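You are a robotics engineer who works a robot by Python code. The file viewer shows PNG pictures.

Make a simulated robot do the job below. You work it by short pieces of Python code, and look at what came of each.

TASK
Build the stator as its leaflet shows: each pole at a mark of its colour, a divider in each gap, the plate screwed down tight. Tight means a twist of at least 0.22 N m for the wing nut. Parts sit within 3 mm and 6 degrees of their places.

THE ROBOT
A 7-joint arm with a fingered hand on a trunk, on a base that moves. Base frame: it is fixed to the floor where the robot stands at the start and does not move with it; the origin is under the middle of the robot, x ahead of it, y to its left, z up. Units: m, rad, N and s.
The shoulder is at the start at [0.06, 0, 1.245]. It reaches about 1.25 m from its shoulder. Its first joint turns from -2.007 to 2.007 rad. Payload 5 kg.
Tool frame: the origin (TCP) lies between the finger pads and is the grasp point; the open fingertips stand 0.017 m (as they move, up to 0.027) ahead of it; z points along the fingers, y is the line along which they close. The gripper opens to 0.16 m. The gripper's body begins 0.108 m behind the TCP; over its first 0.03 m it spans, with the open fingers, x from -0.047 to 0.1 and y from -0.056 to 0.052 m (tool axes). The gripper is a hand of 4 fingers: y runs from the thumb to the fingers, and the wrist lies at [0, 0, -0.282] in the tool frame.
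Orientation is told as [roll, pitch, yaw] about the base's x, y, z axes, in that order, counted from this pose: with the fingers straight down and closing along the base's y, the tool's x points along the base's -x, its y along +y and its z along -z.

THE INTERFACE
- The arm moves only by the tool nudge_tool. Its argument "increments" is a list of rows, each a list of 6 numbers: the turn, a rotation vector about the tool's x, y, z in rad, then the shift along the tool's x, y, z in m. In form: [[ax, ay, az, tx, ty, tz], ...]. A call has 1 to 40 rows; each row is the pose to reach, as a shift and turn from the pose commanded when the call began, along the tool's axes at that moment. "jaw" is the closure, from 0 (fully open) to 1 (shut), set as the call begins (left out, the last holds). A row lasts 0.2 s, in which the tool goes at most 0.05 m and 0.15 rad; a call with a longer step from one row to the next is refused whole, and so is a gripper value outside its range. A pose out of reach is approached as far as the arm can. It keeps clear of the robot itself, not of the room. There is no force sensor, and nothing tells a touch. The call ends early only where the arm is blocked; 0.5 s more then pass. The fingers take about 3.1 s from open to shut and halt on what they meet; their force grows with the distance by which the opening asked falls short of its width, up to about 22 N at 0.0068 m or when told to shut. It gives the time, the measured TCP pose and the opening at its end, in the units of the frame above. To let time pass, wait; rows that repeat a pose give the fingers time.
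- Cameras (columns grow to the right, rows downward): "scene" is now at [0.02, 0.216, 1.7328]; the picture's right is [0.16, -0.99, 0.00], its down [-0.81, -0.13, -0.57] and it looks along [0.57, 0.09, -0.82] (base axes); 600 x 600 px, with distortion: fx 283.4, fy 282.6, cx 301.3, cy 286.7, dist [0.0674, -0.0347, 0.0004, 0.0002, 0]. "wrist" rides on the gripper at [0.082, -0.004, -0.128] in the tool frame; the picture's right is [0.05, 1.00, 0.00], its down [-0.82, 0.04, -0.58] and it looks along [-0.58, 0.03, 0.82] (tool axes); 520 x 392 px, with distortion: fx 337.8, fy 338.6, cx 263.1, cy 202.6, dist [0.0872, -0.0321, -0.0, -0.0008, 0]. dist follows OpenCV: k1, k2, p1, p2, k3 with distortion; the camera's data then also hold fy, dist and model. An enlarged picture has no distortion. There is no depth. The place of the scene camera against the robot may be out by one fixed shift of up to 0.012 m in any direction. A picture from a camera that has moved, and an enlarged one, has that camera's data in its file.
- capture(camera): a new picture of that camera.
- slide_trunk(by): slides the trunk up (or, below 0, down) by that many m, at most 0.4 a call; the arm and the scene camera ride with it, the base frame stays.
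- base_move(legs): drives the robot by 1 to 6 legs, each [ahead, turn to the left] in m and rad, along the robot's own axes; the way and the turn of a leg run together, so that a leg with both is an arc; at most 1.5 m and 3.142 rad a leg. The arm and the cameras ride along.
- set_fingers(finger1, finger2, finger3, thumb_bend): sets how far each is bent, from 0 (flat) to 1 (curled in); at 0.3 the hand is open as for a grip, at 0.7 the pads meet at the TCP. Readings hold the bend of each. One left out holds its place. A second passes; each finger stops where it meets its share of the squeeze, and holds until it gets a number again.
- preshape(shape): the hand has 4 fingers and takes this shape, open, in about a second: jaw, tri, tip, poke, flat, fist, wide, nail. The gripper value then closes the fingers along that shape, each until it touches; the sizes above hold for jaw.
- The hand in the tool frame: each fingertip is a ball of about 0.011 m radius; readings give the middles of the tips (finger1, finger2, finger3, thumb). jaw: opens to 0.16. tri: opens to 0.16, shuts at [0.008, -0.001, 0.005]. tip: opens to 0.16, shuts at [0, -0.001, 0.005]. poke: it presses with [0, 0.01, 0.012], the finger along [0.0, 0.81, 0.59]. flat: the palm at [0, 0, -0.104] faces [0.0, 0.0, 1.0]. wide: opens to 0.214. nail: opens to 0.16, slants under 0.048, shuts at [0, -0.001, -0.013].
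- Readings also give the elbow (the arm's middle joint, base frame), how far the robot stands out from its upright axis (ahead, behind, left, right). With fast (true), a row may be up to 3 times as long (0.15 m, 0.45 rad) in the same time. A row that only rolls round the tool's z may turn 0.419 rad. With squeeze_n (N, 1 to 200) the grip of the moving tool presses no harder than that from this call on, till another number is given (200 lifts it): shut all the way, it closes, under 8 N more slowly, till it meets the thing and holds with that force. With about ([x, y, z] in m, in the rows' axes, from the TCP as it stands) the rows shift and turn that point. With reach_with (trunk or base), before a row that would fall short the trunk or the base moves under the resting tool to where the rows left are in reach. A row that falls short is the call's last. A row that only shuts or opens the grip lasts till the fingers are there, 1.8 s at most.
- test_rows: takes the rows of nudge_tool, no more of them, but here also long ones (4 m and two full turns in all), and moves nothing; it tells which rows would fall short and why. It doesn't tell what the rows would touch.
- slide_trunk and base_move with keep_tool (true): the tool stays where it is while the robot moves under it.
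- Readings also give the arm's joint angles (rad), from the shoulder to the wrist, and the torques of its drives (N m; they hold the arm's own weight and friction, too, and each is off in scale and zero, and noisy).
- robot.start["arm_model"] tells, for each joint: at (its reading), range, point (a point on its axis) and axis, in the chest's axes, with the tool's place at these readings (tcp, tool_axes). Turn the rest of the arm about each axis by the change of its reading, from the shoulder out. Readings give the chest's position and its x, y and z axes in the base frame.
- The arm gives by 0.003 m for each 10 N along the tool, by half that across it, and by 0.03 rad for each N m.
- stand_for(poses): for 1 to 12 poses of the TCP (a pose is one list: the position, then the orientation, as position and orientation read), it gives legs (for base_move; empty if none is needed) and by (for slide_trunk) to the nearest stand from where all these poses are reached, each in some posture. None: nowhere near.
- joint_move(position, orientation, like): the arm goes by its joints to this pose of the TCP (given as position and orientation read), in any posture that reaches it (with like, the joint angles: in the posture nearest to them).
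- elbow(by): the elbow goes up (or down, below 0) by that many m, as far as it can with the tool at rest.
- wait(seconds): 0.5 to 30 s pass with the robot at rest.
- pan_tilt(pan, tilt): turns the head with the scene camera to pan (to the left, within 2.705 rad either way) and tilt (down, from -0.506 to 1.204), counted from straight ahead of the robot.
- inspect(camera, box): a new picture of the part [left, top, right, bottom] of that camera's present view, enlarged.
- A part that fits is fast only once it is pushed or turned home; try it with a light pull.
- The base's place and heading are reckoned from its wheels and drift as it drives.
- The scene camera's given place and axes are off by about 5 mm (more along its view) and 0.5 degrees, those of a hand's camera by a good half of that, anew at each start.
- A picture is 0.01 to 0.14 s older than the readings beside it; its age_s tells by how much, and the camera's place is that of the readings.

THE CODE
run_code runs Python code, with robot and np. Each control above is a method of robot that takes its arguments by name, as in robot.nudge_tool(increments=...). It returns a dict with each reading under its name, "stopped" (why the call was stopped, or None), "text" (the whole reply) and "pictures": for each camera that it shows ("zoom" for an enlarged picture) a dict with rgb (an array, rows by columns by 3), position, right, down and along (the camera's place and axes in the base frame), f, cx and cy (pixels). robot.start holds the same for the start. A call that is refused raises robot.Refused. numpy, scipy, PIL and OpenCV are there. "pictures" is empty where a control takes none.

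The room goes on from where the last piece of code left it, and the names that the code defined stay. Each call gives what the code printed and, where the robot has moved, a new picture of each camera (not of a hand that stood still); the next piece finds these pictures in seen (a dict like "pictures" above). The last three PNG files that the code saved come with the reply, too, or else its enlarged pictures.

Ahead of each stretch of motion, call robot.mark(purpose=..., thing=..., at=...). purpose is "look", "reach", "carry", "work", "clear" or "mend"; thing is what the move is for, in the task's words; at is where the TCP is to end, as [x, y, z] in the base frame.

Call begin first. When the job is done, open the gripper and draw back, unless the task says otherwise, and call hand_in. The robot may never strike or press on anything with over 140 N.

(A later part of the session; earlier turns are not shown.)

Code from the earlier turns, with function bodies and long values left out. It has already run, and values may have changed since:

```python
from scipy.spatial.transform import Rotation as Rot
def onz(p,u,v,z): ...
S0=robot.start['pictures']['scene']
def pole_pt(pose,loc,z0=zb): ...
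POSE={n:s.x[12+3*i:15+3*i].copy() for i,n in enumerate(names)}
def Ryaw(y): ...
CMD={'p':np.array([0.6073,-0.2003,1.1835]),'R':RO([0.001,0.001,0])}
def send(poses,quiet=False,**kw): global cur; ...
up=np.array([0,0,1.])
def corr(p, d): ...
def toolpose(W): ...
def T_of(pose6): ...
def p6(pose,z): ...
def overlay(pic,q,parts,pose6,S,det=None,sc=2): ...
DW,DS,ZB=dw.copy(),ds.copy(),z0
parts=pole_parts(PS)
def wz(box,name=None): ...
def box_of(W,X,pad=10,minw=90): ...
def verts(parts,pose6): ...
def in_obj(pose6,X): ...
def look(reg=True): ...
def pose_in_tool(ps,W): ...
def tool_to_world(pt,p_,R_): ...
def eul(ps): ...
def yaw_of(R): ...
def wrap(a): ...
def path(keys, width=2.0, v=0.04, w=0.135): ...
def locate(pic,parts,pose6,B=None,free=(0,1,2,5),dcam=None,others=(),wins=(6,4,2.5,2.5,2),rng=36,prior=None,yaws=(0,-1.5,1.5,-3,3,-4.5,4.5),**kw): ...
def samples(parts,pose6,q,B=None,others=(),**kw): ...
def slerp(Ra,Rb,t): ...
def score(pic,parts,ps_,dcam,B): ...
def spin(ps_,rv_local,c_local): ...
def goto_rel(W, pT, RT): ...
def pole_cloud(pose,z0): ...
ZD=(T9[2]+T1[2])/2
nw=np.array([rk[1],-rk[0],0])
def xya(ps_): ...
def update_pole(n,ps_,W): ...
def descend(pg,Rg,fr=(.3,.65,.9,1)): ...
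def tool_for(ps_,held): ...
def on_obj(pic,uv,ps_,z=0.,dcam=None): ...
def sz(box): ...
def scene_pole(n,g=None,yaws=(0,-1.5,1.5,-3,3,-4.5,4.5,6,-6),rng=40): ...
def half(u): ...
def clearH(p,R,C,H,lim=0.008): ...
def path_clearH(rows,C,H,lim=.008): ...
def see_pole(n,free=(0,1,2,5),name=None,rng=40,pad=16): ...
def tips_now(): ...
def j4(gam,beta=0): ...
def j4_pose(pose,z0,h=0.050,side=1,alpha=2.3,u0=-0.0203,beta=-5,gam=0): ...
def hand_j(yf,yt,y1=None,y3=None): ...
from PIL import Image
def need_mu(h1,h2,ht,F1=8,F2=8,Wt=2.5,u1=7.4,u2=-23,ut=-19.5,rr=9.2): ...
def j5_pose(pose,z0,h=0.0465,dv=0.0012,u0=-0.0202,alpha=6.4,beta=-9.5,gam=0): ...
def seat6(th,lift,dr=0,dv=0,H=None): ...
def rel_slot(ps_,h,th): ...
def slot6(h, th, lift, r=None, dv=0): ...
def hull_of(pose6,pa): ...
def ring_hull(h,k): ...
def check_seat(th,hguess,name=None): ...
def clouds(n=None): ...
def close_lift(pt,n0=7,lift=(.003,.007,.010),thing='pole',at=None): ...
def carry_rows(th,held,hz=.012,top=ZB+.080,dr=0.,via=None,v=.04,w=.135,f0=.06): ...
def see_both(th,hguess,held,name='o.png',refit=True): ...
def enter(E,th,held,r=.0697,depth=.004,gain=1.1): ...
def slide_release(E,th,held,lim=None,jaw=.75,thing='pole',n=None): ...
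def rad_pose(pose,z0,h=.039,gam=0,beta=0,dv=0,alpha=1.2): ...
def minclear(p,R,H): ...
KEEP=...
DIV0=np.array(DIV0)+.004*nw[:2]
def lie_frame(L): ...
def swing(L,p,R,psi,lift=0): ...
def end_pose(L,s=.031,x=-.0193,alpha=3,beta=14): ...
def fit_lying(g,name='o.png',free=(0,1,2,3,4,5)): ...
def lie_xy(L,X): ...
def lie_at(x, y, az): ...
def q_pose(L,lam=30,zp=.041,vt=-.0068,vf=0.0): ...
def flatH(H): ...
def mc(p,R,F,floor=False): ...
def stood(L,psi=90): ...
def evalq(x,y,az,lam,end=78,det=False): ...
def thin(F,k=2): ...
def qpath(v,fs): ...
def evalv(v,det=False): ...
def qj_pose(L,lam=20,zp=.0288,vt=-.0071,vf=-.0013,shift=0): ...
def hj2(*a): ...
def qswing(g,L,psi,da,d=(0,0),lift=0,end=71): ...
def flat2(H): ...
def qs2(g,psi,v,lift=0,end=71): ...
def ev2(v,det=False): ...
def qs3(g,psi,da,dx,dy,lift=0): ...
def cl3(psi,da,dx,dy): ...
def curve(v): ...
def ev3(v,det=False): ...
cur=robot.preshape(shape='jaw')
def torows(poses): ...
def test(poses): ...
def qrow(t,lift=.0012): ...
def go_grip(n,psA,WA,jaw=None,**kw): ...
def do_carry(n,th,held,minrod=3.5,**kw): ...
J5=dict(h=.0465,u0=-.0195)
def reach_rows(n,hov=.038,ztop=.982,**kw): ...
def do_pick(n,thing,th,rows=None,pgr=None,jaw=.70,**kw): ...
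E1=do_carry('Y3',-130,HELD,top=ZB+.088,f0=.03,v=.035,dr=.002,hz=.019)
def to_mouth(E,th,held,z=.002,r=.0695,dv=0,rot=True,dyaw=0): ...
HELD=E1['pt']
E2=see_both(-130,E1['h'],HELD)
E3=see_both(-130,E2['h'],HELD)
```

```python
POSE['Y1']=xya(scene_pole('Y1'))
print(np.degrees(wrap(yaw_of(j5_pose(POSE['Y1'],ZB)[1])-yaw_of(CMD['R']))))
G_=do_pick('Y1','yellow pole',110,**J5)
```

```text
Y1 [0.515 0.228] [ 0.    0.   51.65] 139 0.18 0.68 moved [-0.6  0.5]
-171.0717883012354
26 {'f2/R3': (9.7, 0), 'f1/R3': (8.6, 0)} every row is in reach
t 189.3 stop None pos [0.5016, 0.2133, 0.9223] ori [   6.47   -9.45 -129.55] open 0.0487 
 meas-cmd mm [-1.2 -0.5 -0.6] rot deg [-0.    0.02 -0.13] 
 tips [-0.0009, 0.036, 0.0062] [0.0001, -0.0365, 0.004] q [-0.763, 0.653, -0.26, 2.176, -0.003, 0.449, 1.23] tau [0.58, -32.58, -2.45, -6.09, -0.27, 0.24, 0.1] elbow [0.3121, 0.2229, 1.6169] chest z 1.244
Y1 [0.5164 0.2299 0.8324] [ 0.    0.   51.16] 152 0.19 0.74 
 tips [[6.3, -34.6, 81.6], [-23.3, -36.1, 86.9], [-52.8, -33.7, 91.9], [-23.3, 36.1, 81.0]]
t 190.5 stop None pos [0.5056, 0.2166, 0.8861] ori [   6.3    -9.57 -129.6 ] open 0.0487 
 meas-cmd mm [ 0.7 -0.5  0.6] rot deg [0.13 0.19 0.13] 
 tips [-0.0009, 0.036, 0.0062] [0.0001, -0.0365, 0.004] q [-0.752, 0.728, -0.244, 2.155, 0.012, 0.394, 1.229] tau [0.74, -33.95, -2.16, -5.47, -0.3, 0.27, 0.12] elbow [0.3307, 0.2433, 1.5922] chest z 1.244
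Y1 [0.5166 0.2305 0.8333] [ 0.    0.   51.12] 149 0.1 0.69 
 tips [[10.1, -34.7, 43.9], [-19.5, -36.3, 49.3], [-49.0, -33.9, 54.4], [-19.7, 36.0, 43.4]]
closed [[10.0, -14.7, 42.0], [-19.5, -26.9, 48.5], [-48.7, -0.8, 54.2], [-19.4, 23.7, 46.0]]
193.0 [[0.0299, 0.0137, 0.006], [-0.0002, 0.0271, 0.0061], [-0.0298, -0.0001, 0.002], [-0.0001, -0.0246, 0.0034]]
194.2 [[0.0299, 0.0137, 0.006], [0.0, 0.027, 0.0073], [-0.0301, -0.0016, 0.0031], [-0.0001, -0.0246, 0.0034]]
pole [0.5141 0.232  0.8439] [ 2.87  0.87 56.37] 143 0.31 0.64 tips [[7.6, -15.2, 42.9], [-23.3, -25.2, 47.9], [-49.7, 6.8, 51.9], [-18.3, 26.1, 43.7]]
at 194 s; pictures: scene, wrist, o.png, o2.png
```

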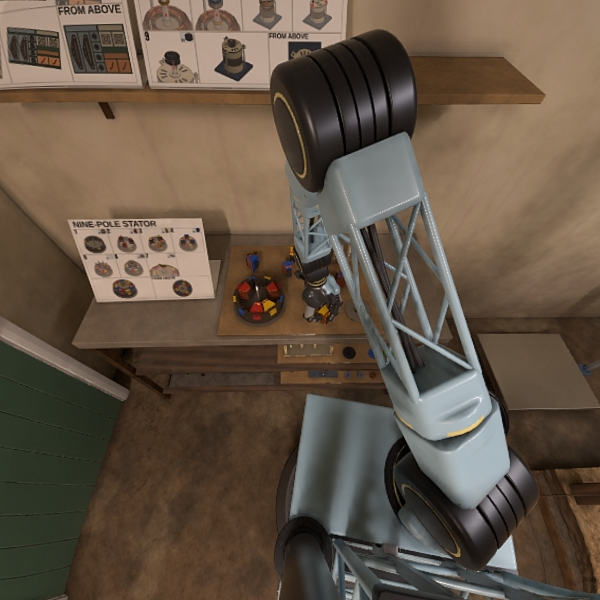

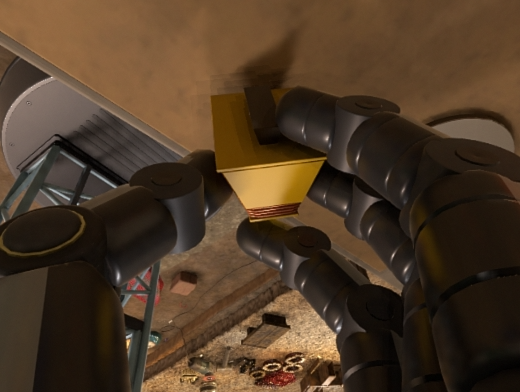

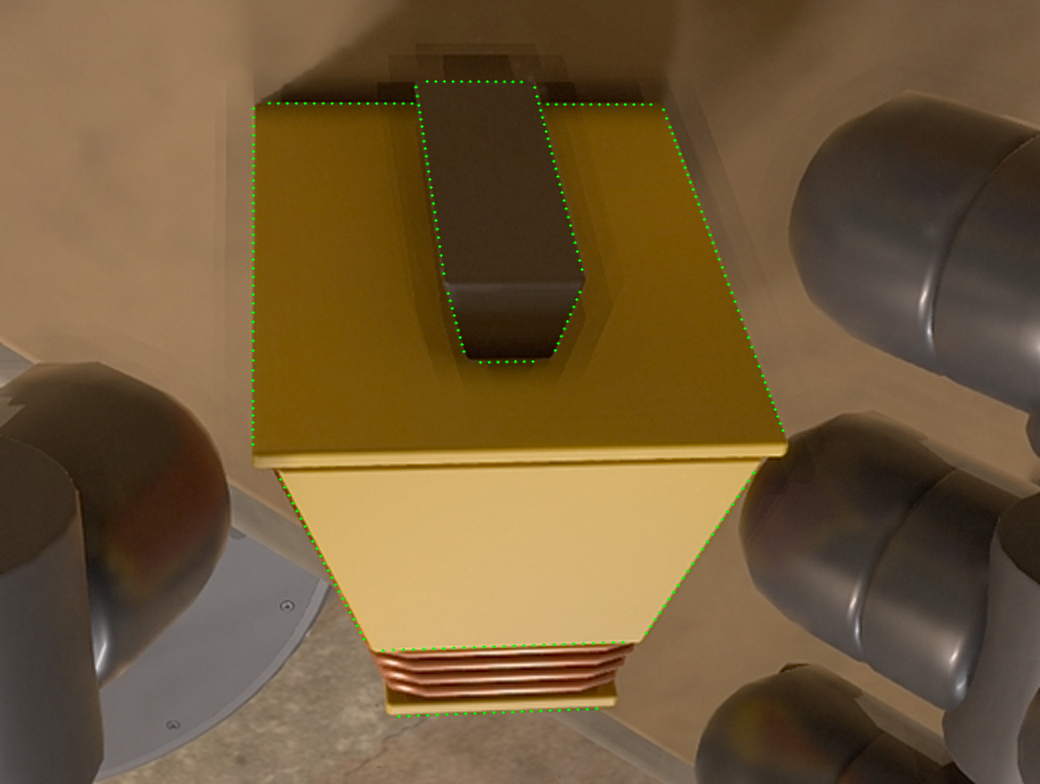

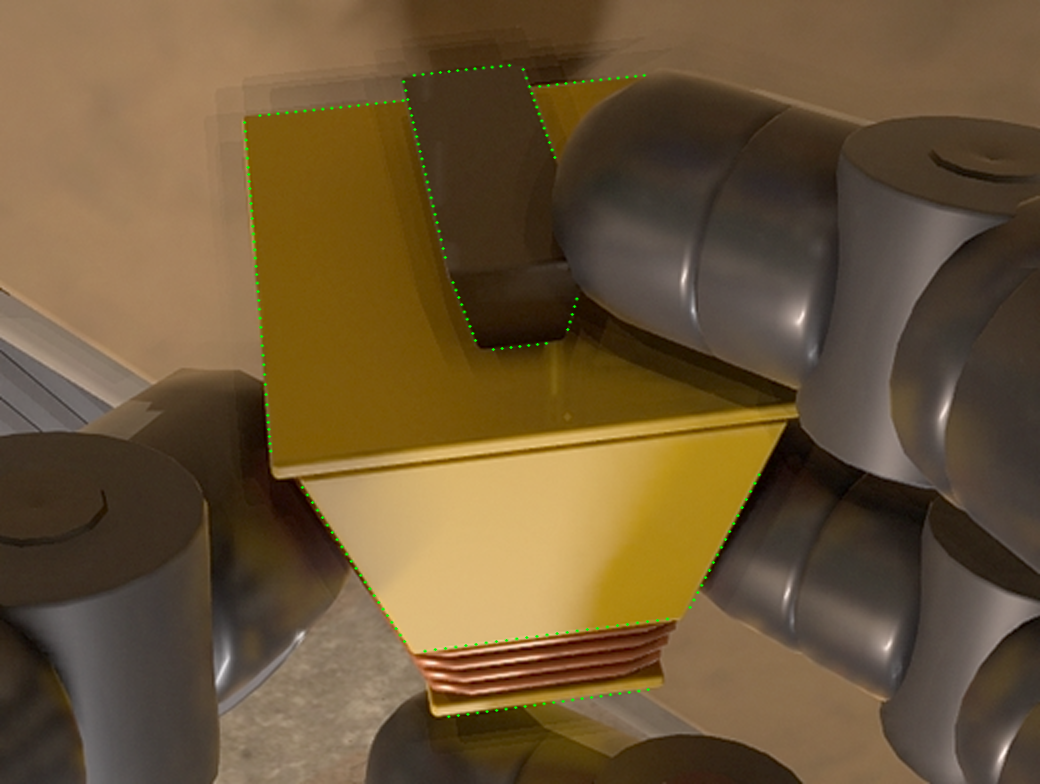

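```python
HELD=G_[0]
E1=do_carry('Y1',110,HELD,top=ZB+.090,f0=.04,v=.038,dr=.001,hz=.019,via=[(.488,.45,100)])
```

```text
15 {'R2': (8.6, 14)} {'f3/rod': (8.3, 14)} every row is in reach
t 197.4 stop None pos [0.5192, 0.5022, 0.9622] ori [  9.17  -8.19 -76.2 ] open 0.0191 
 meas-cmd mm [-2.4 -0.5  0.9] rot deg [ 0.03 -0.09 -0.11] 
 tips [0.0, 0.027, 0.0073] [-0.0001, -0.0246, 0.0034] q [-0.979, 0.733, -0.084, 1.791, -0.278, 0.6, 0.895] tau [-0.22, -42.39, -0.45, -11.88, -0.44, 0.04, 0.13] elbow [0.2675, 0.3009, 1.5867] chest z 1.2459
[[0.0299, 0.0137, 0.006], [0.0, 0.027, 0.0073], [-0.0301, -0.0016, 0.0031], [-0.0001, -0.0246, 0.0034]]
pole n/med/inl 145 0.18 0.98 tips [[7.0, -15.5, 42.7], [-23.9, -25.5, 47.8], [-50.2, 6.5, 52.1], [-18.8, 25.8, 44.1]]
housing [0.5391 0.4565 0.891 ] 29.85 257 0.17 
 fit : tongue tip (r,v,z) [78.5  -0.68 31.44] face bottom [70.22 -0.89 19.83] rot [-0.79 -0.07  0.33] 
 held: tongue tip (r,v,z) [77.92 -0.66 31.5 ] face bottom [69.61 -0.71 19.91] rot [-0.12  0.02  0.19]
at 197 s; pictures: scene, wrist, o.png
```

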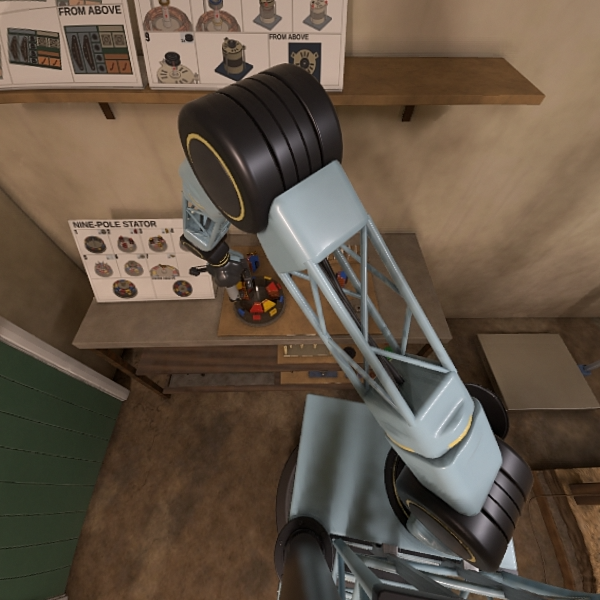

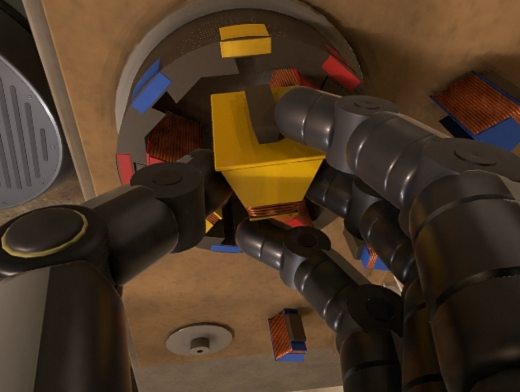

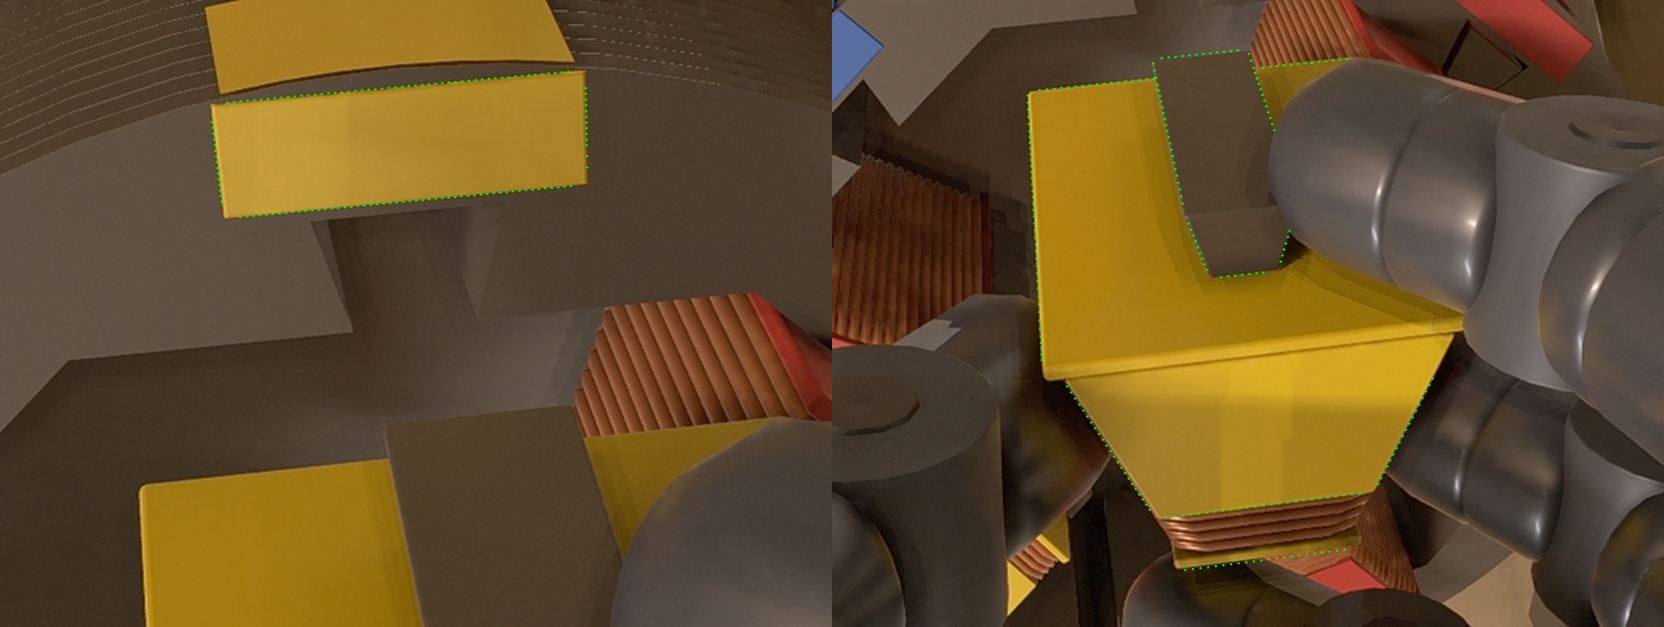

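```python
def insert(E1,th,dyaw=-1.0):
    held=E1['pt'];send(descend(*to_mouth(E1,th,held,dyaw=dyaw,r=.0693,z=.0025)),quiet=True)
    E2=see_both(th,E1['h'],held,'o1.png');a=E2['rel0'][0]
    if abs(a[1])>2.2 or abs(a[0]-78)>2.6 or a[2]<.3 or abs(E2['rel'][0][2]-a[2])>2: print('not entering');return held,E2
    enter(E2,th,held,r=.0696,gain=1.0,depth=.003);print(cur['fingertips'])
    return held,see_both(th,E2['h'],held,'o2.png')
HELD,E3=insert(E1,110)
```

```text
move mm [ -0.4  -1.  -28.9] [-0.3  0.7 -1.3]
pole n/med/inl 123 0.09 1.0 tips [[6.7, -15.7, 42.5], [-24.2, -25.3, 48.2], [-50.0, 7.1, 53.1], [-18.4, 26.0, 44.5]]
housing [0.5398 0.4583 0.8914] 29.81 190 0.17 
 fit : tongue tip (r,v,z) [77.97 -0.79  2.35] face bottom [69.95 -0.8  -9.45] rot [ 0.05 -1.41  0.11] 
 held: tongue tip (r,v,z) [77.2  -0.92  2.1 ] face bottom [68.94 -0.78 -9.52] rot [ 0.18 -0.16 -0.71]
move mm [-1.1  0.4 -5.1] [0. 0. 0.]
t 199.6 stop None pos [0.5196, 0.5011, 0.9282] ori [  8.14  -8.19 -77.23] open 0.019 
 meas-cmd mm [-0.5 -1.   0.8] rot deg [0.12 0.18 0.04] 
 tips [0.0, 0.027, 0.0073] [-0.0001, -0.0246, 0.0034] q [-0.972, 0.791, -0.082, 1.777, -0.265, 0.572, 0.904] tau [-0.47, -41.81, -1.23, -10.35, -0.5, 0.23, 0.12] elbow [0.2811, 0.3149, 1.5664] chest z 1.2459
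[[0.0299, 0.0137, 0.006], [0.0, 0.027, 0.0073], [-0.0301, -0.0016, 0.0031], [-0.0001, -0.0246, 0.0034]]
pole n/med/inl 126 0.11 0.96 tips [[6.5, -15.6, 42.3], [-24.3, -25.3, 47.9], [-50.2, 6.9, 53.1], [-18.7, 26.0, 44.5]]
housing [0.5382 0.4568 0.8907] 29.98 205 0.15 
 fit : tongue tip (r,v,z) [77.66  0.2  -2.98] face bottom [ 69.67   0.2  -14.79] rot [-0.1  -1.51 -0.18] 
 held: tongue tip (r,v,z) [76.69  0.29 -3.37] face bottom [ 68.44   0.46 -15.  ] rot [ 0.27 -0.25 -0.8 ]
at 200 s; pictures: scene, wrist, o1.png, o2.png
```

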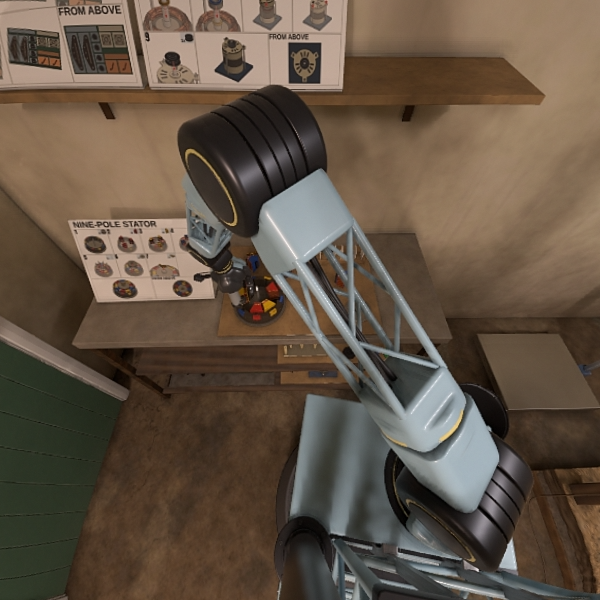

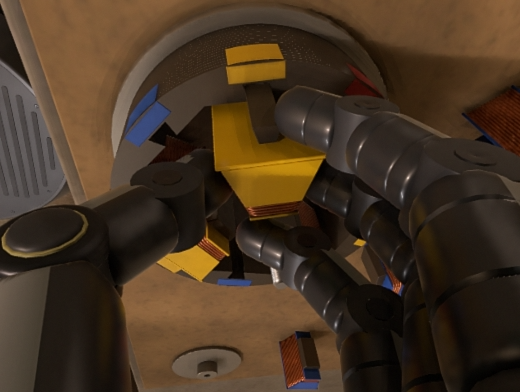

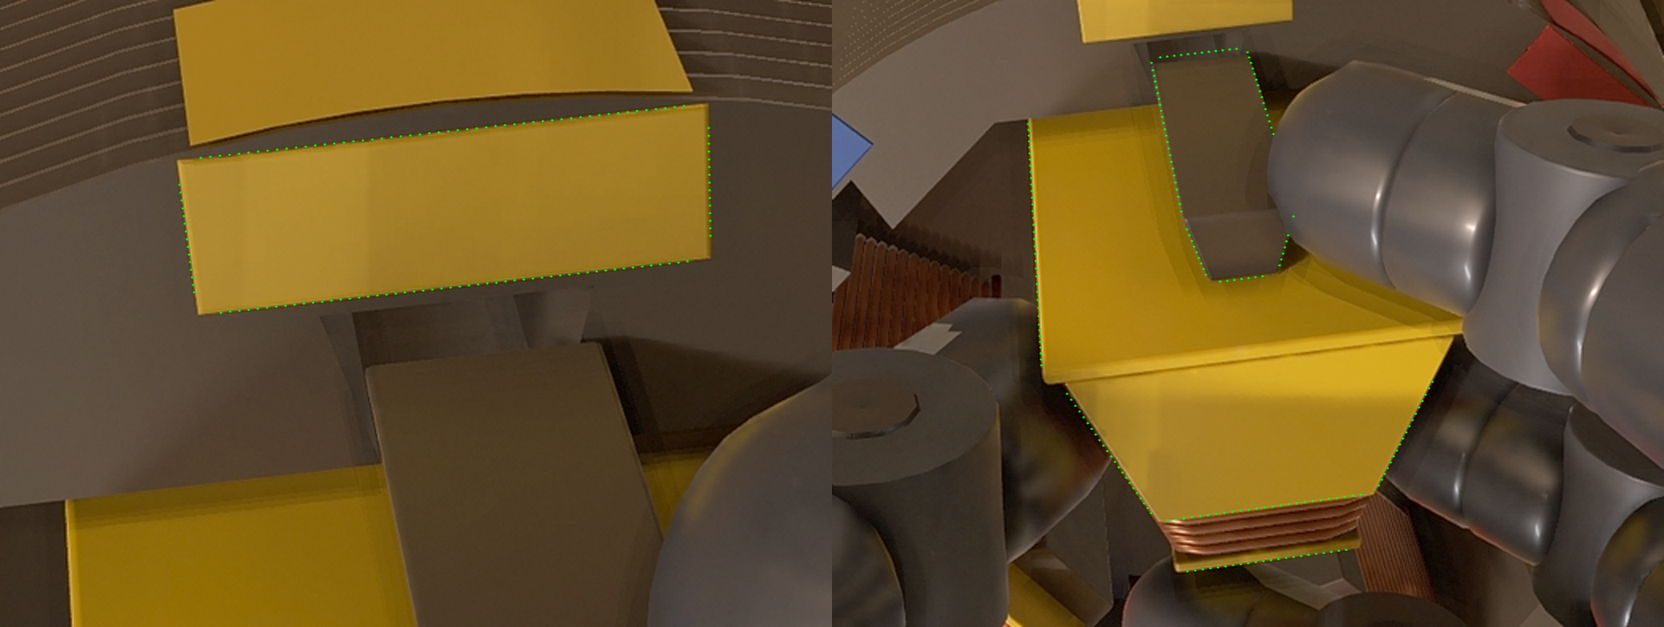

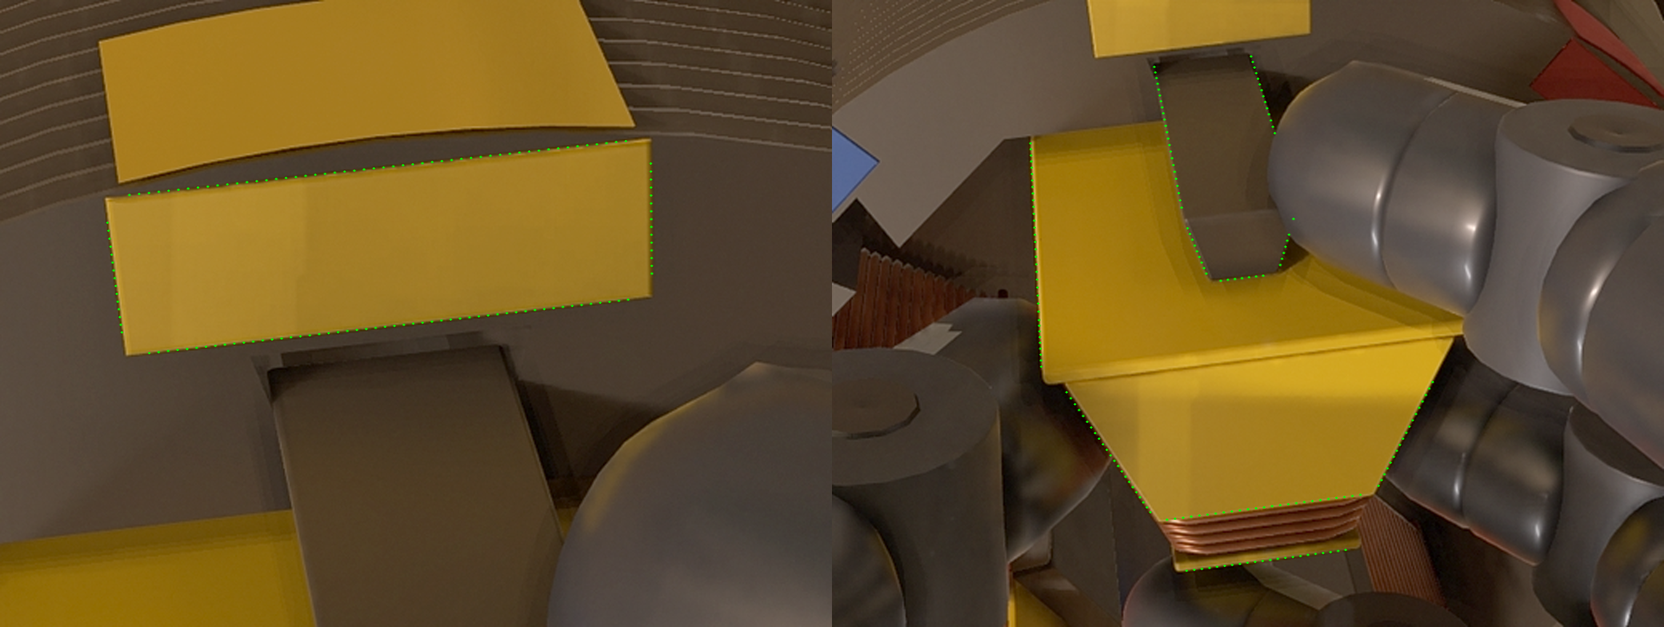

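```python
hS,_,_=slide_release(E3,110,HELD,thing='yellow pole',n='Y1',lim=-24.5,jaw=.76)
POSE['Y2']=xya(scene_pole('Y2'))
zs=sz([270,228,330,288]);Image.fromarray(zs['rgb']).resize((900,900),Image.LANCZOS).save('s.png')
```

```text
down 9.5 to -24.5
[0.5181, 0.5027, 0.9194] [[0.0299, 0.0137, 0.006], [0.0006, 0.0263, 0.0059], [-0.0301, -0.0016, 0.0031], [-0.0001, -0.0246, 0.0034]] None
seat: face bottom (r,v,z) [ 70.63   0.29 -47.41] tongue top [78.93  0.16  0.29] rot [ 0.   0.  -0.9] 85 0.16 | housing [0.5391 0.4575 0.891 ] 30.3
Y2 [0.7878 0.3705] [  0.     0.   -26.39] 2 0.0 0.01 moved [-0.7  5.2]
at 202 s; pictures: scene, wrist, w.png, o.png, s.png
```

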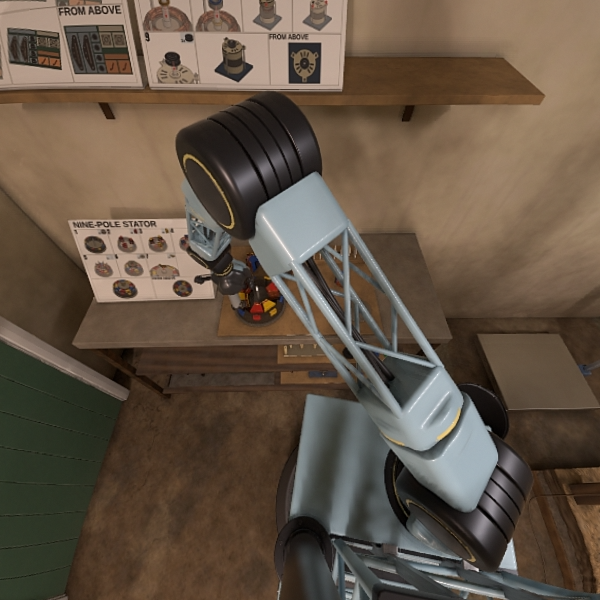

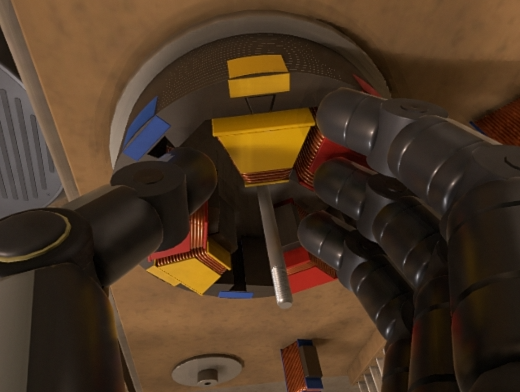

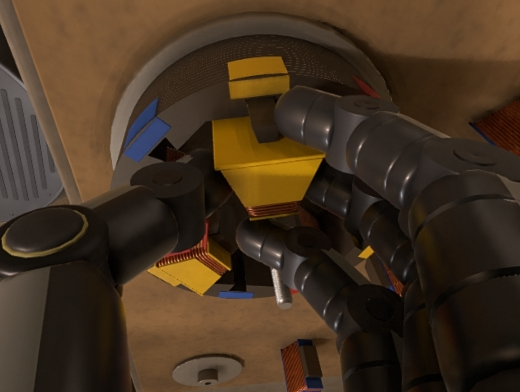

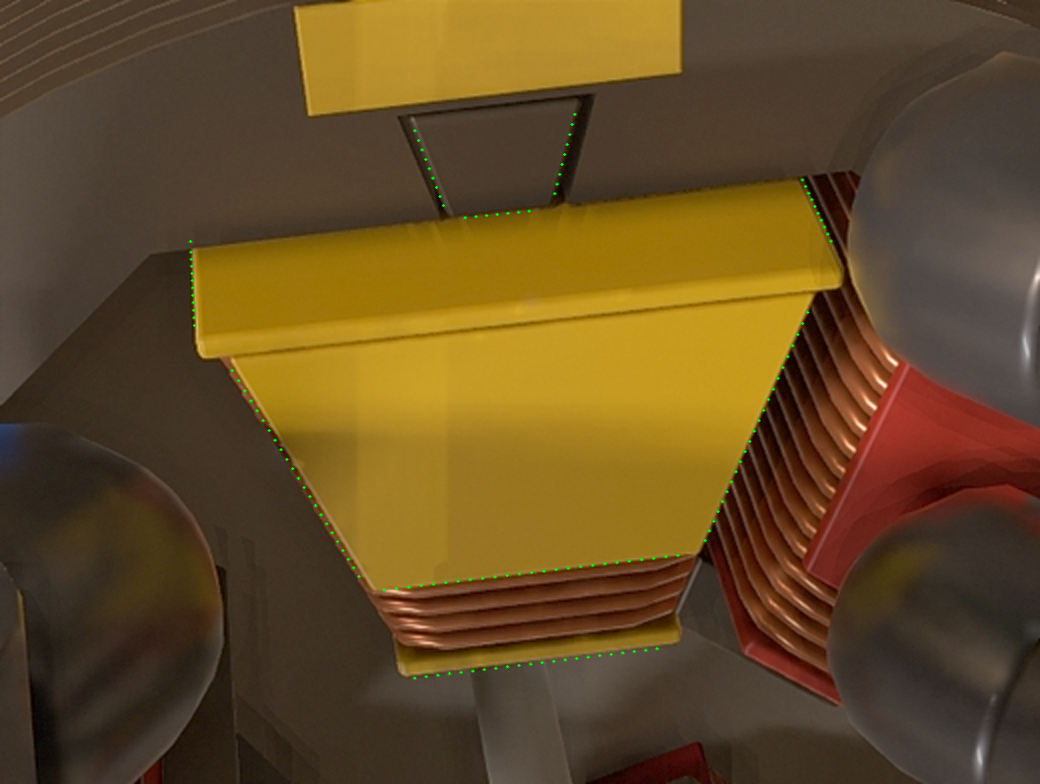

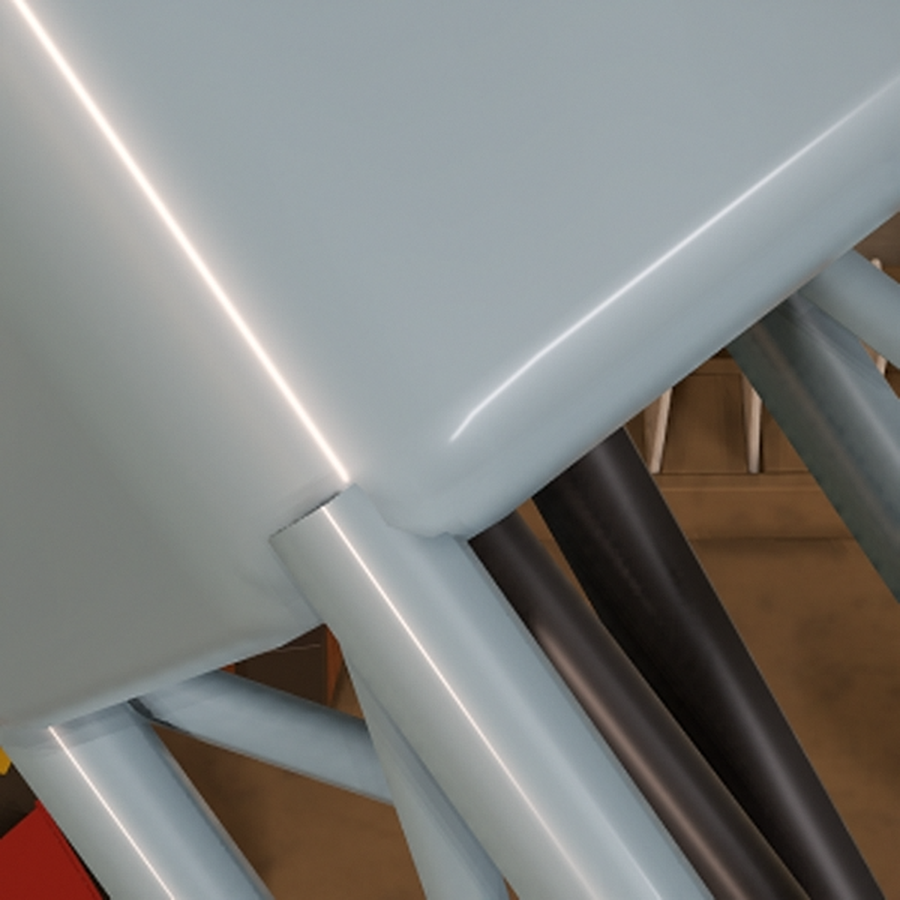

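```python
POSE['Y2']=np.array([.7885,.3653,np.radians(-10.6)])
qs0=corr(S0,DS) if isinstance(S0,dict) and 'rgb' in S0 else None
if qs0 is not None:
    for uv in((232,246.5),(300,246.5),(368,246.5)):
        X=onz(qs0,*uv,ZB);print(np.round(X,3),round(float(X@nw),3))
    Image.fromarray(S0['rgb'][225:300,215:390]).resize((1400,600),Image.LANCZOS).save('s.png')
P2=p6(POSE['Y2'],ZB);print(np.round(in_obj(P2,[np.r_[DIV0[0],ZD],np.r_[DIV0[0]+.031*nw[:2],ZD]])*1000,1))
def push_pose(pose,z0,thh,d=0,dirn=10,h=.033,gap=.006,uc=-.021,yt=-.045,alpha=3):
    a=np.radians(19);n=np.array([np.sin(a),np.cos(a),0]);c=np.array([uc,-(.0223+(uc+.0018)*np.tan(a)),h])-n*(.012+gap)
    c=c+d*np.array([np.sin(np.radians(dirn)),np.cos(np.radians(dirn)),0]);c=pole_pt(pose,c,z0)[0]
    R=Ryaw(np.radians(thh)+np.pi)@Rot.from_rotvec([np.radians(-alpha),0,0]).as_matrix();return c-R@np.array([0,yt,.004]),R
C=clouds('Y2');Cy=clouds()
for thh in(110,100,90,80,70,60):
    a=[push_pose(POSE['Y2'],ZB,thh,d) for d in(0,.01,.02,.031)];H_=hj2(43,-45)
    P3=POSE['Y2']+np.r_[(a[-1][0]-a[0][0])[:2]*25/31,0];C3=dict(C);C3['Y2']=pole_cloud(P3,ZB)
    print(thh,'down',{k:v[0] for k,v in path_clearH([(a[0][0]+up*z,a[0][1]) for z in(0,.015,.03,.045)],Cy,H_,.012).items()},'\n    end',clearH(*a[-1],C3,H_,.012))
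pg,Rg=j5_pose(P3,ZB,**J5);print(P3,path_clearH([(pg+up*d,Rg) for d in(0,.01,.02,.04)],C,hj2(35,-37),.015))
```

```text
[0.804 0.647 0.833] 0.907
[0.855 0.357 0.833] 0.905
[0.904 0.064 0.833] 0.901
[[ -9.4 -51.3  74.3]
 [ 19.6 -40.2  74.3]]
110 down {'thumb/Y2': 5.8} 
    end {'thumb/Y2': 0.2}
100 down {'thumb/Y2': 5.8} 
    end {'thumb/Y2': 0.2}
90 down {'thumb/Y2': 5.8} 
    end {'thumb/Y2': 0.2, 'thumb2/Y2': 11.4}
80 down {'thumb/Y2': 5.8} 
    end {'thumb/Y2': 0.2, 'thumb2/Y2': 9.3}
70 down {'thumb/Y2': 5.8, 'f3/div': 10.8, 'thumb2/Y2': 10.9, 'thumb2/B3': 10.5} 
    end {'thumb/Y2': 0.1, 'thumb2/Y2': 7.2}
60 down {'thumb/Y2': 5.7, 'f3/div': -4.4, 'thumb2/Y2': 8.4, 'thumb2/B3': 9.6} 
    end {'thumb/Y2': -0.2, 'f3/div': 11.5, 'thumb2/Y2': 5.2}
[ 0.7973  0.3887 -0.185 ] {'f1/div': (4.2, 0), 'f3/B3': (11.3, 0), 'cam/wall': (27.1, 0), 'wrist/wall': (26.9, 0)}
at 202 s; pictures: s.png
```

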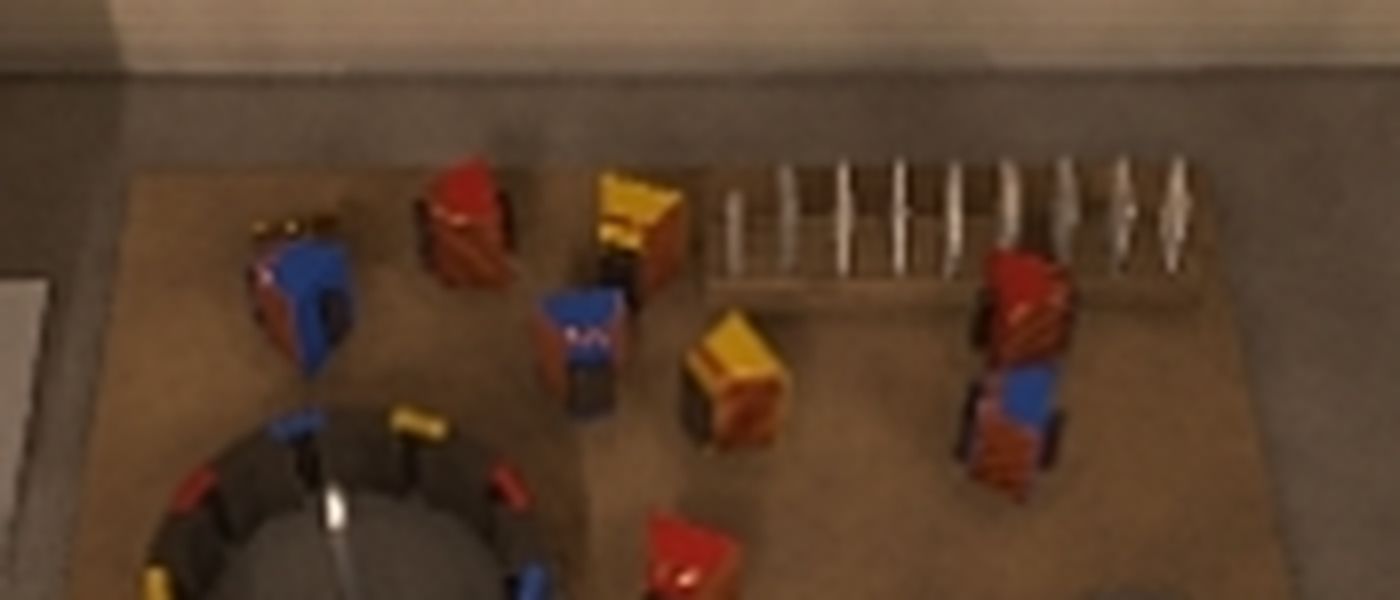

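```python
pg,Rg=push_pose(POSE['Y2'],ZB,80);ph=pg+up*.048;p0_=CMD['p'].copy();R0_=CMD['R'].copy()
rows=path([(np.r_[p0_[:2],.974],R0_,.03),(np.r_[p0_[:2]+(ph-p0_)[:2]*.5,.985],slerp(R0_,Rg,.6),.045),(ph+up*.012,Rg,.045),(ph,Rg,.015)],width=2)
c=path_clearH(rows,clouds(),hj2(43,-45),.012);print(len(rows),c,test(rows))
if all(v[0]>=(2 if v[1]<2 else 7) for v in c.values()):
    robot.mark(purpose='reach',thing='yellow pole',at=[float(v) for v in pg]);send(rows,jaw=.61)
    psA,WA,BA,picA=see_pole('Y2',name='o.png');Image.fromarray(WA['rgb']).resize((1040,784),Image.LANCZOS).save('w.png')
```

```text
13 {'thumb/hous': (10.7, 0), 'f2/R2': (10.5, 0), 'thumb/rod': (6.0, 4)} every row is in reach
at 202 s; pictures: scene, wrist
```

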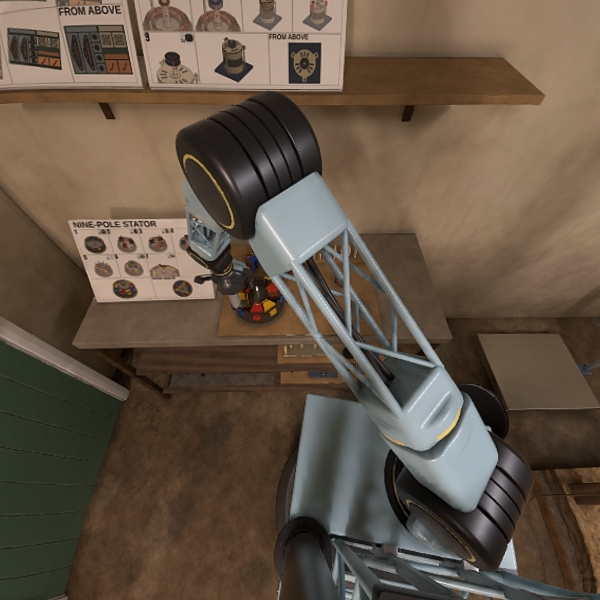

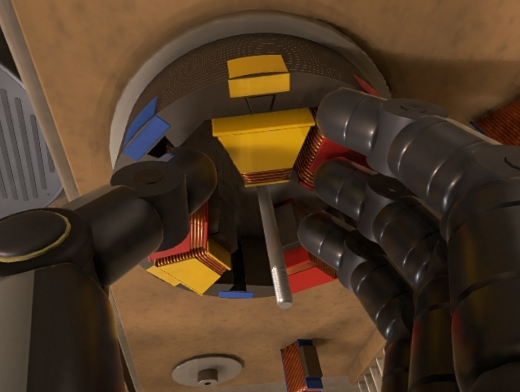

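```python
rows=path([(np.r_[p0_[:2],.984],R0_,.03),(np.r_[p0_[:2]+(ph-p0_)[:2]*.5,.993],slerp(R0_,Rg,.6),.045),(ph+up*.012,Rg,.045),(ph,Rg,.015)],width=2)
c=path_clearH(rows,clouds(),hj2(43,-45),.012);print(len(rows),c)
if all(v[0]>=(2 if v[1]<2 else 7) for v in c.values()):
    robot.mark(purpose='reach',thing='yellow pole',at=[float(v) for v in pg]);send(rows,jaw=.61)
    psA,WA,BA,picA=see_pole('Y2',name='o.png');Image.fromarray(WA['rgb']).resize((1040,784),Image.LANCZOS).save('w.png')
```

```text
13 {'thumb/hous': (10.9, 0), 'f2/R2': (10.7, 0)}
t 205.5 stop None pos [0.799, 0.328, 0.9233] ori [   3.04    0.   -100.1 ] open 0.0612 
 meas-cmd mm [-1.1 -2.3  2.6] rot deg [-0.01 -0.04 -0.1 ] 
 tips [0.0003, 0.0415, 0.0061] [0.0003, -0.0422, 0.0033] q [-0.435, 0.965, -0.009, 1.374, -0.035, 0.759, 0.63] tau [-0.29, -46.55, 0.38, -14.01, -0.22, -0.13, 0.11] elbow [0.4541, 0.1827, 1.4945] chest z 1.2459
Y2 [0.787  0.3681 0.8322] [  0.     0.   -10.48] 192 0.16 0.77 
 tips [[61.2, -6.0, 86.1], [62.4, -36.0, 86.1], [62.1, -66.0, 86.4], [-21.3, -36.5, 84.4]]
at 205 s; pictures: scene, wrist, o.png, w.png
```

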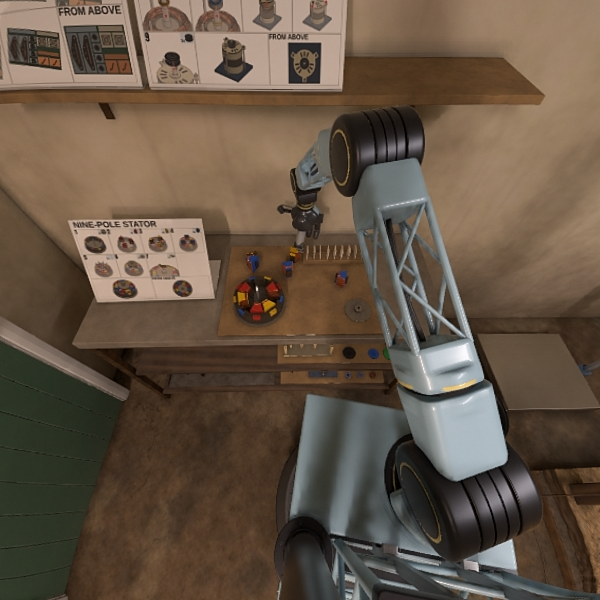

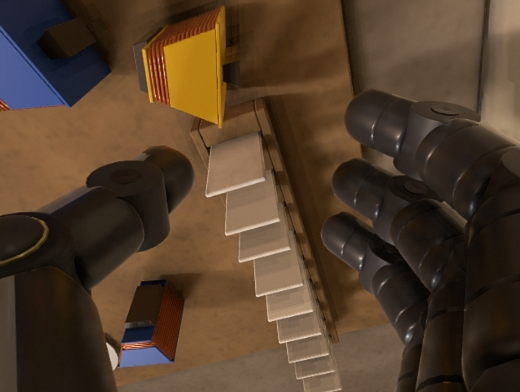

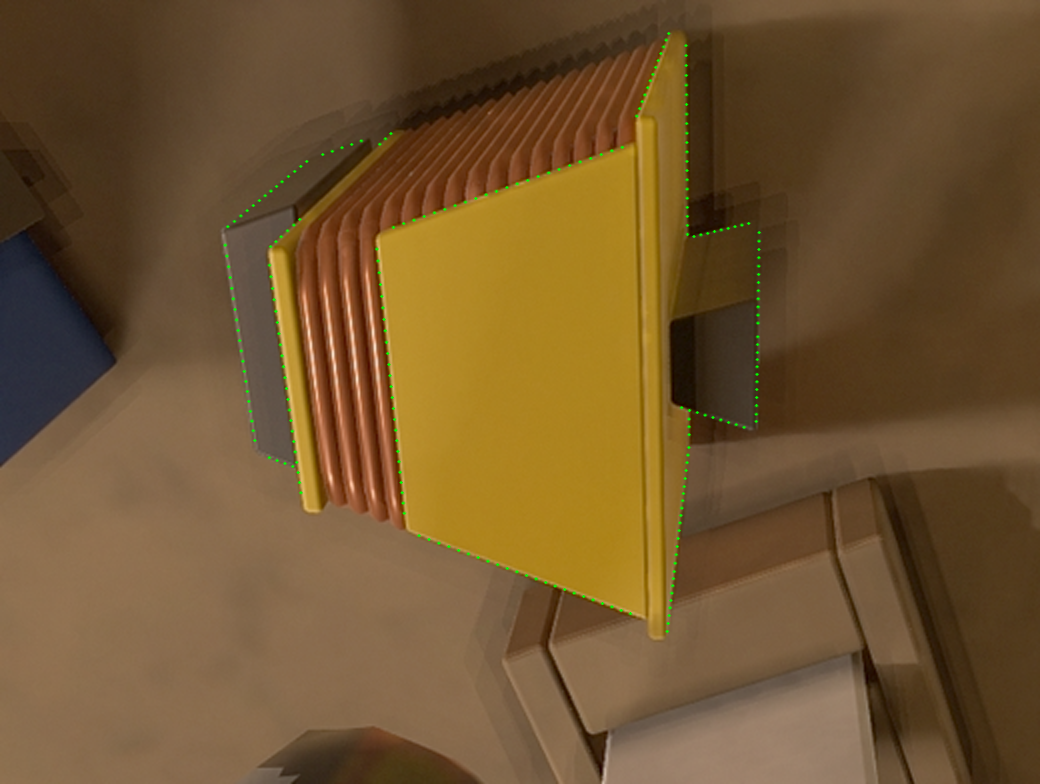

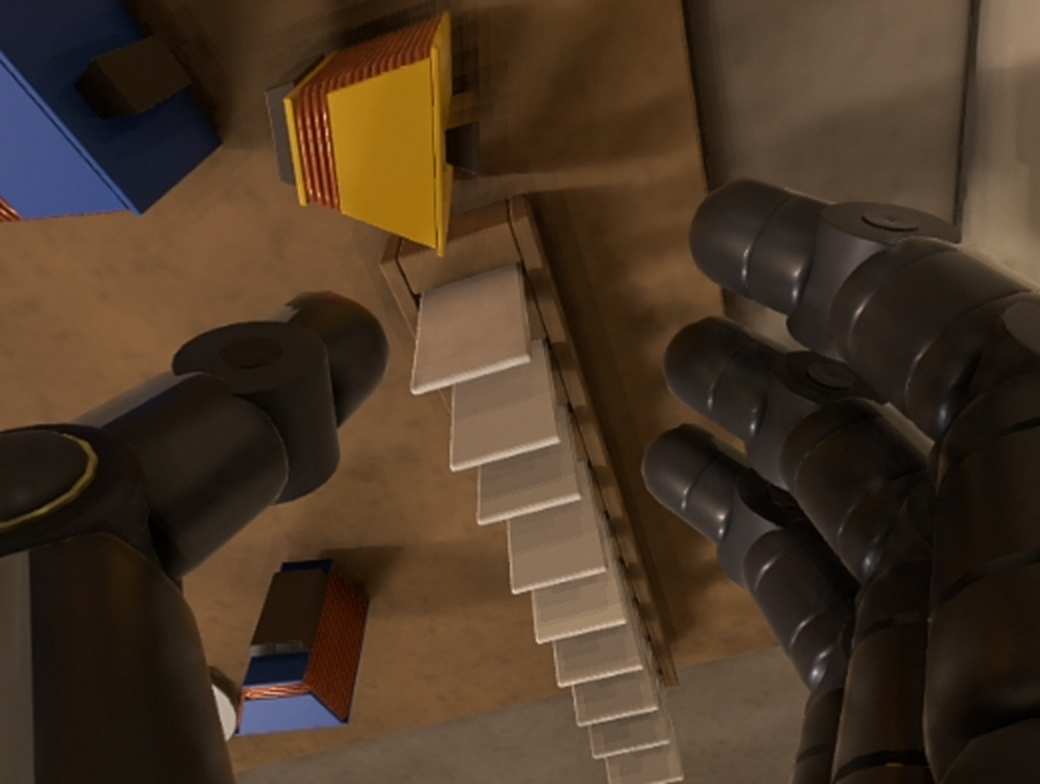

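```python
KEEP['Y2hover']=dict(W=WA,cmd=(CMD['p'].copy(),CMD['R'].copy()),z=[wz([170,90,330,211]),wz([190,190,350,311]),wz([220,280,368,392])])
for nm,uv,z in(('rack corner',(381,263),.024),('rack corner',(381,263),.018),('div near',(412,392),.072),('div far',(529,358),.072),('div base near',(418,297),.024),('div base far',(520,264),.024)):
    print(nm,np.round(on_obj(WA,(uv[0]/2-.25,uv[1]/2-.25),psA,z)*1000,1))
Image.fromarray(KEEP['Y2hover']['z'][0]['rgb']).resize((1040,784),Image.LANCZOS).save('z.png')
```

```text
rack corner [-20.8 -40.4  24. ]
rack corner [-21.7 -43.   18. ]
div near [ -8.3 -54.2  72. ]
div far [ 21.4 -43.3  72. ]
div base near [-10.3 -51.2  24. ]
div base far [ 21.  -39.2  24. ]
at 205 s; pictures: z.png
```

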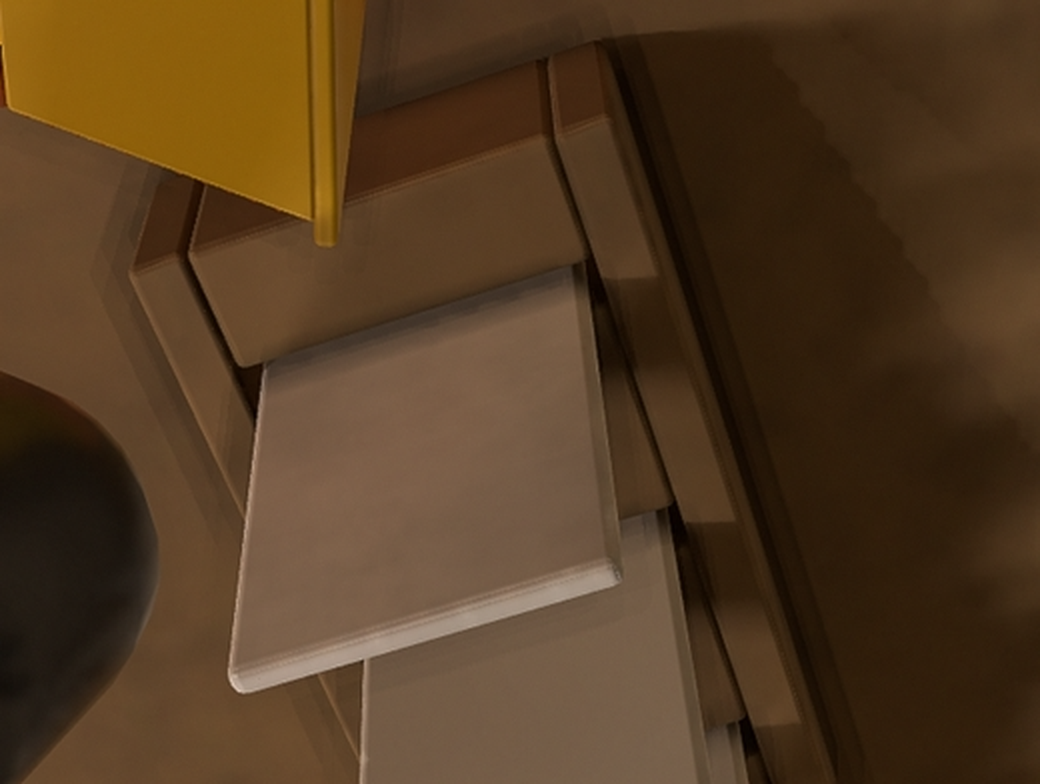

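```python
update_pole('Y2',psA,WA);kw=dict(h=.037,gap=.0045,yt=-.0435)
pT,RT=push_pose(xya(psA),psA[2],80,**kw);pg,Rg=goto_rel(WA,pT,RT);pe=pg+(push_pose(xya(psA),psA[2],80,d=.036,**kw)[0]-pT)
send(descend(pg,Rg));psA,WA,BA,picA=see_pole('Y2',name='o1.png');th_=in_obj(pose_in_tool(psA,WA),tips_now())[3]*1000
if abs(th_[0]+26.4)<3 and 33<th_[2]<40:
    robot.mark(purpose='work',thing='yellow pole',at=[float(v) for v in pe])
    send([(pg+(pe-pg)*f_,Rg) for f_ in(.14,.32,.52,.72,.89,1)])
    POSE['Y2'][:2]=xya(psA)[:2]+(CMD['p']-(pe-pg)-toolpose(WA)[0])[:2]+(pe-pg)[:2]*31/36
    W,B=look();g_=p6(POSE['Y2'],ZB);pic=wz(box_of(W,verts(parts,g_),pad=24));res_=[]
    for yw in(0,-6,6,-12,12,-18,18):
        try: p_,inf=locate(pic,parts,spin(g_,np.radians([0,0,yw]),(-.018,0,0)),B,free=(0,1,2,5),rng=40);res_.append((score(pic,parts,p_,DW,B),p_,inf))
        except Exception: pass
        if res_ and res_[-1][0]>.66: break
    sc,psA,inf=max(res_,key=lambda a:a[0]);WA=W;print(sc,psA[:3],eul(psA),inf['n'],inf['med'],np.round(in_obj(pose_in_tool(psA,W),tips_now())*1000,1).tolist())
    q=corr(pic,DW);Image.fromarray(overlay(pic,q,parts,psA,samples(parts,psA,q,B))).save('o2.png')
```

```text
t 206.7 stop None pos [0.7959, 0.3359, 0.8765] ori [   3.04   -0.11 -100.1 ] open 0.0612 
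 meas-cmd mm [-1.5 -0.3  2.5] rot deg [-0.13 -0.08 -0.22] 
 tips [0.0003, 0.0415, 0.0061] [0.0003, -0.0422, 0.0033] q [-0.447, 1.031, -0.012, 1.358, -0.033, 0.709, 0.642] tau [0.12, -47.24, 0.0, -11.46, -0.18, -0.08, 0.05] elbow [0.469, 0.193, 1.463] chest z 1.2459
Y2 [0.7872 0.3676 0.8343] [  0.     0.   -10.33] 194 0.16 0.74 
 tips [[56.2, 1.2, 37.0], [57.4, -28.8, 37.0], [57.0, -58.8, 37.3], [-26.4, -29.3, 35.0]]
t 208.3 stop None pos [0.8081, 0.3693, 0.8745] ori [   3.04   -0.11 -100.04] open 0.0625 
 meas-cmd mm [-1.9 -0.6  0.5] rot deg [-0.13 -0.08 -0.16] 
 tips [0.0003, 0.0415, 0.0061] [0.0, -0.045, 0.0043] q [-0.478, 1.077, -0.016, 1.26, -0.03, 0.763, 0.668] tau [0.48, -49.15, 0.99, -14.13, -0.11, -0.46, 0.16] elbow [0.4674, 0.2075, 1.4425] chest z 1.2459
0.8001065254211426 [0.7978 0.391  0.8339] [  0.     0.   -25.86] 207 0.2 [[49.7, 24.4, 36.2], [58.9, -4.2, 36.2], [66.6, -33.2, 36.6], [-24.3, -27.8, 33.2]]
at 208 s; pictures: scene, wrist, o1.png, o2.png
```

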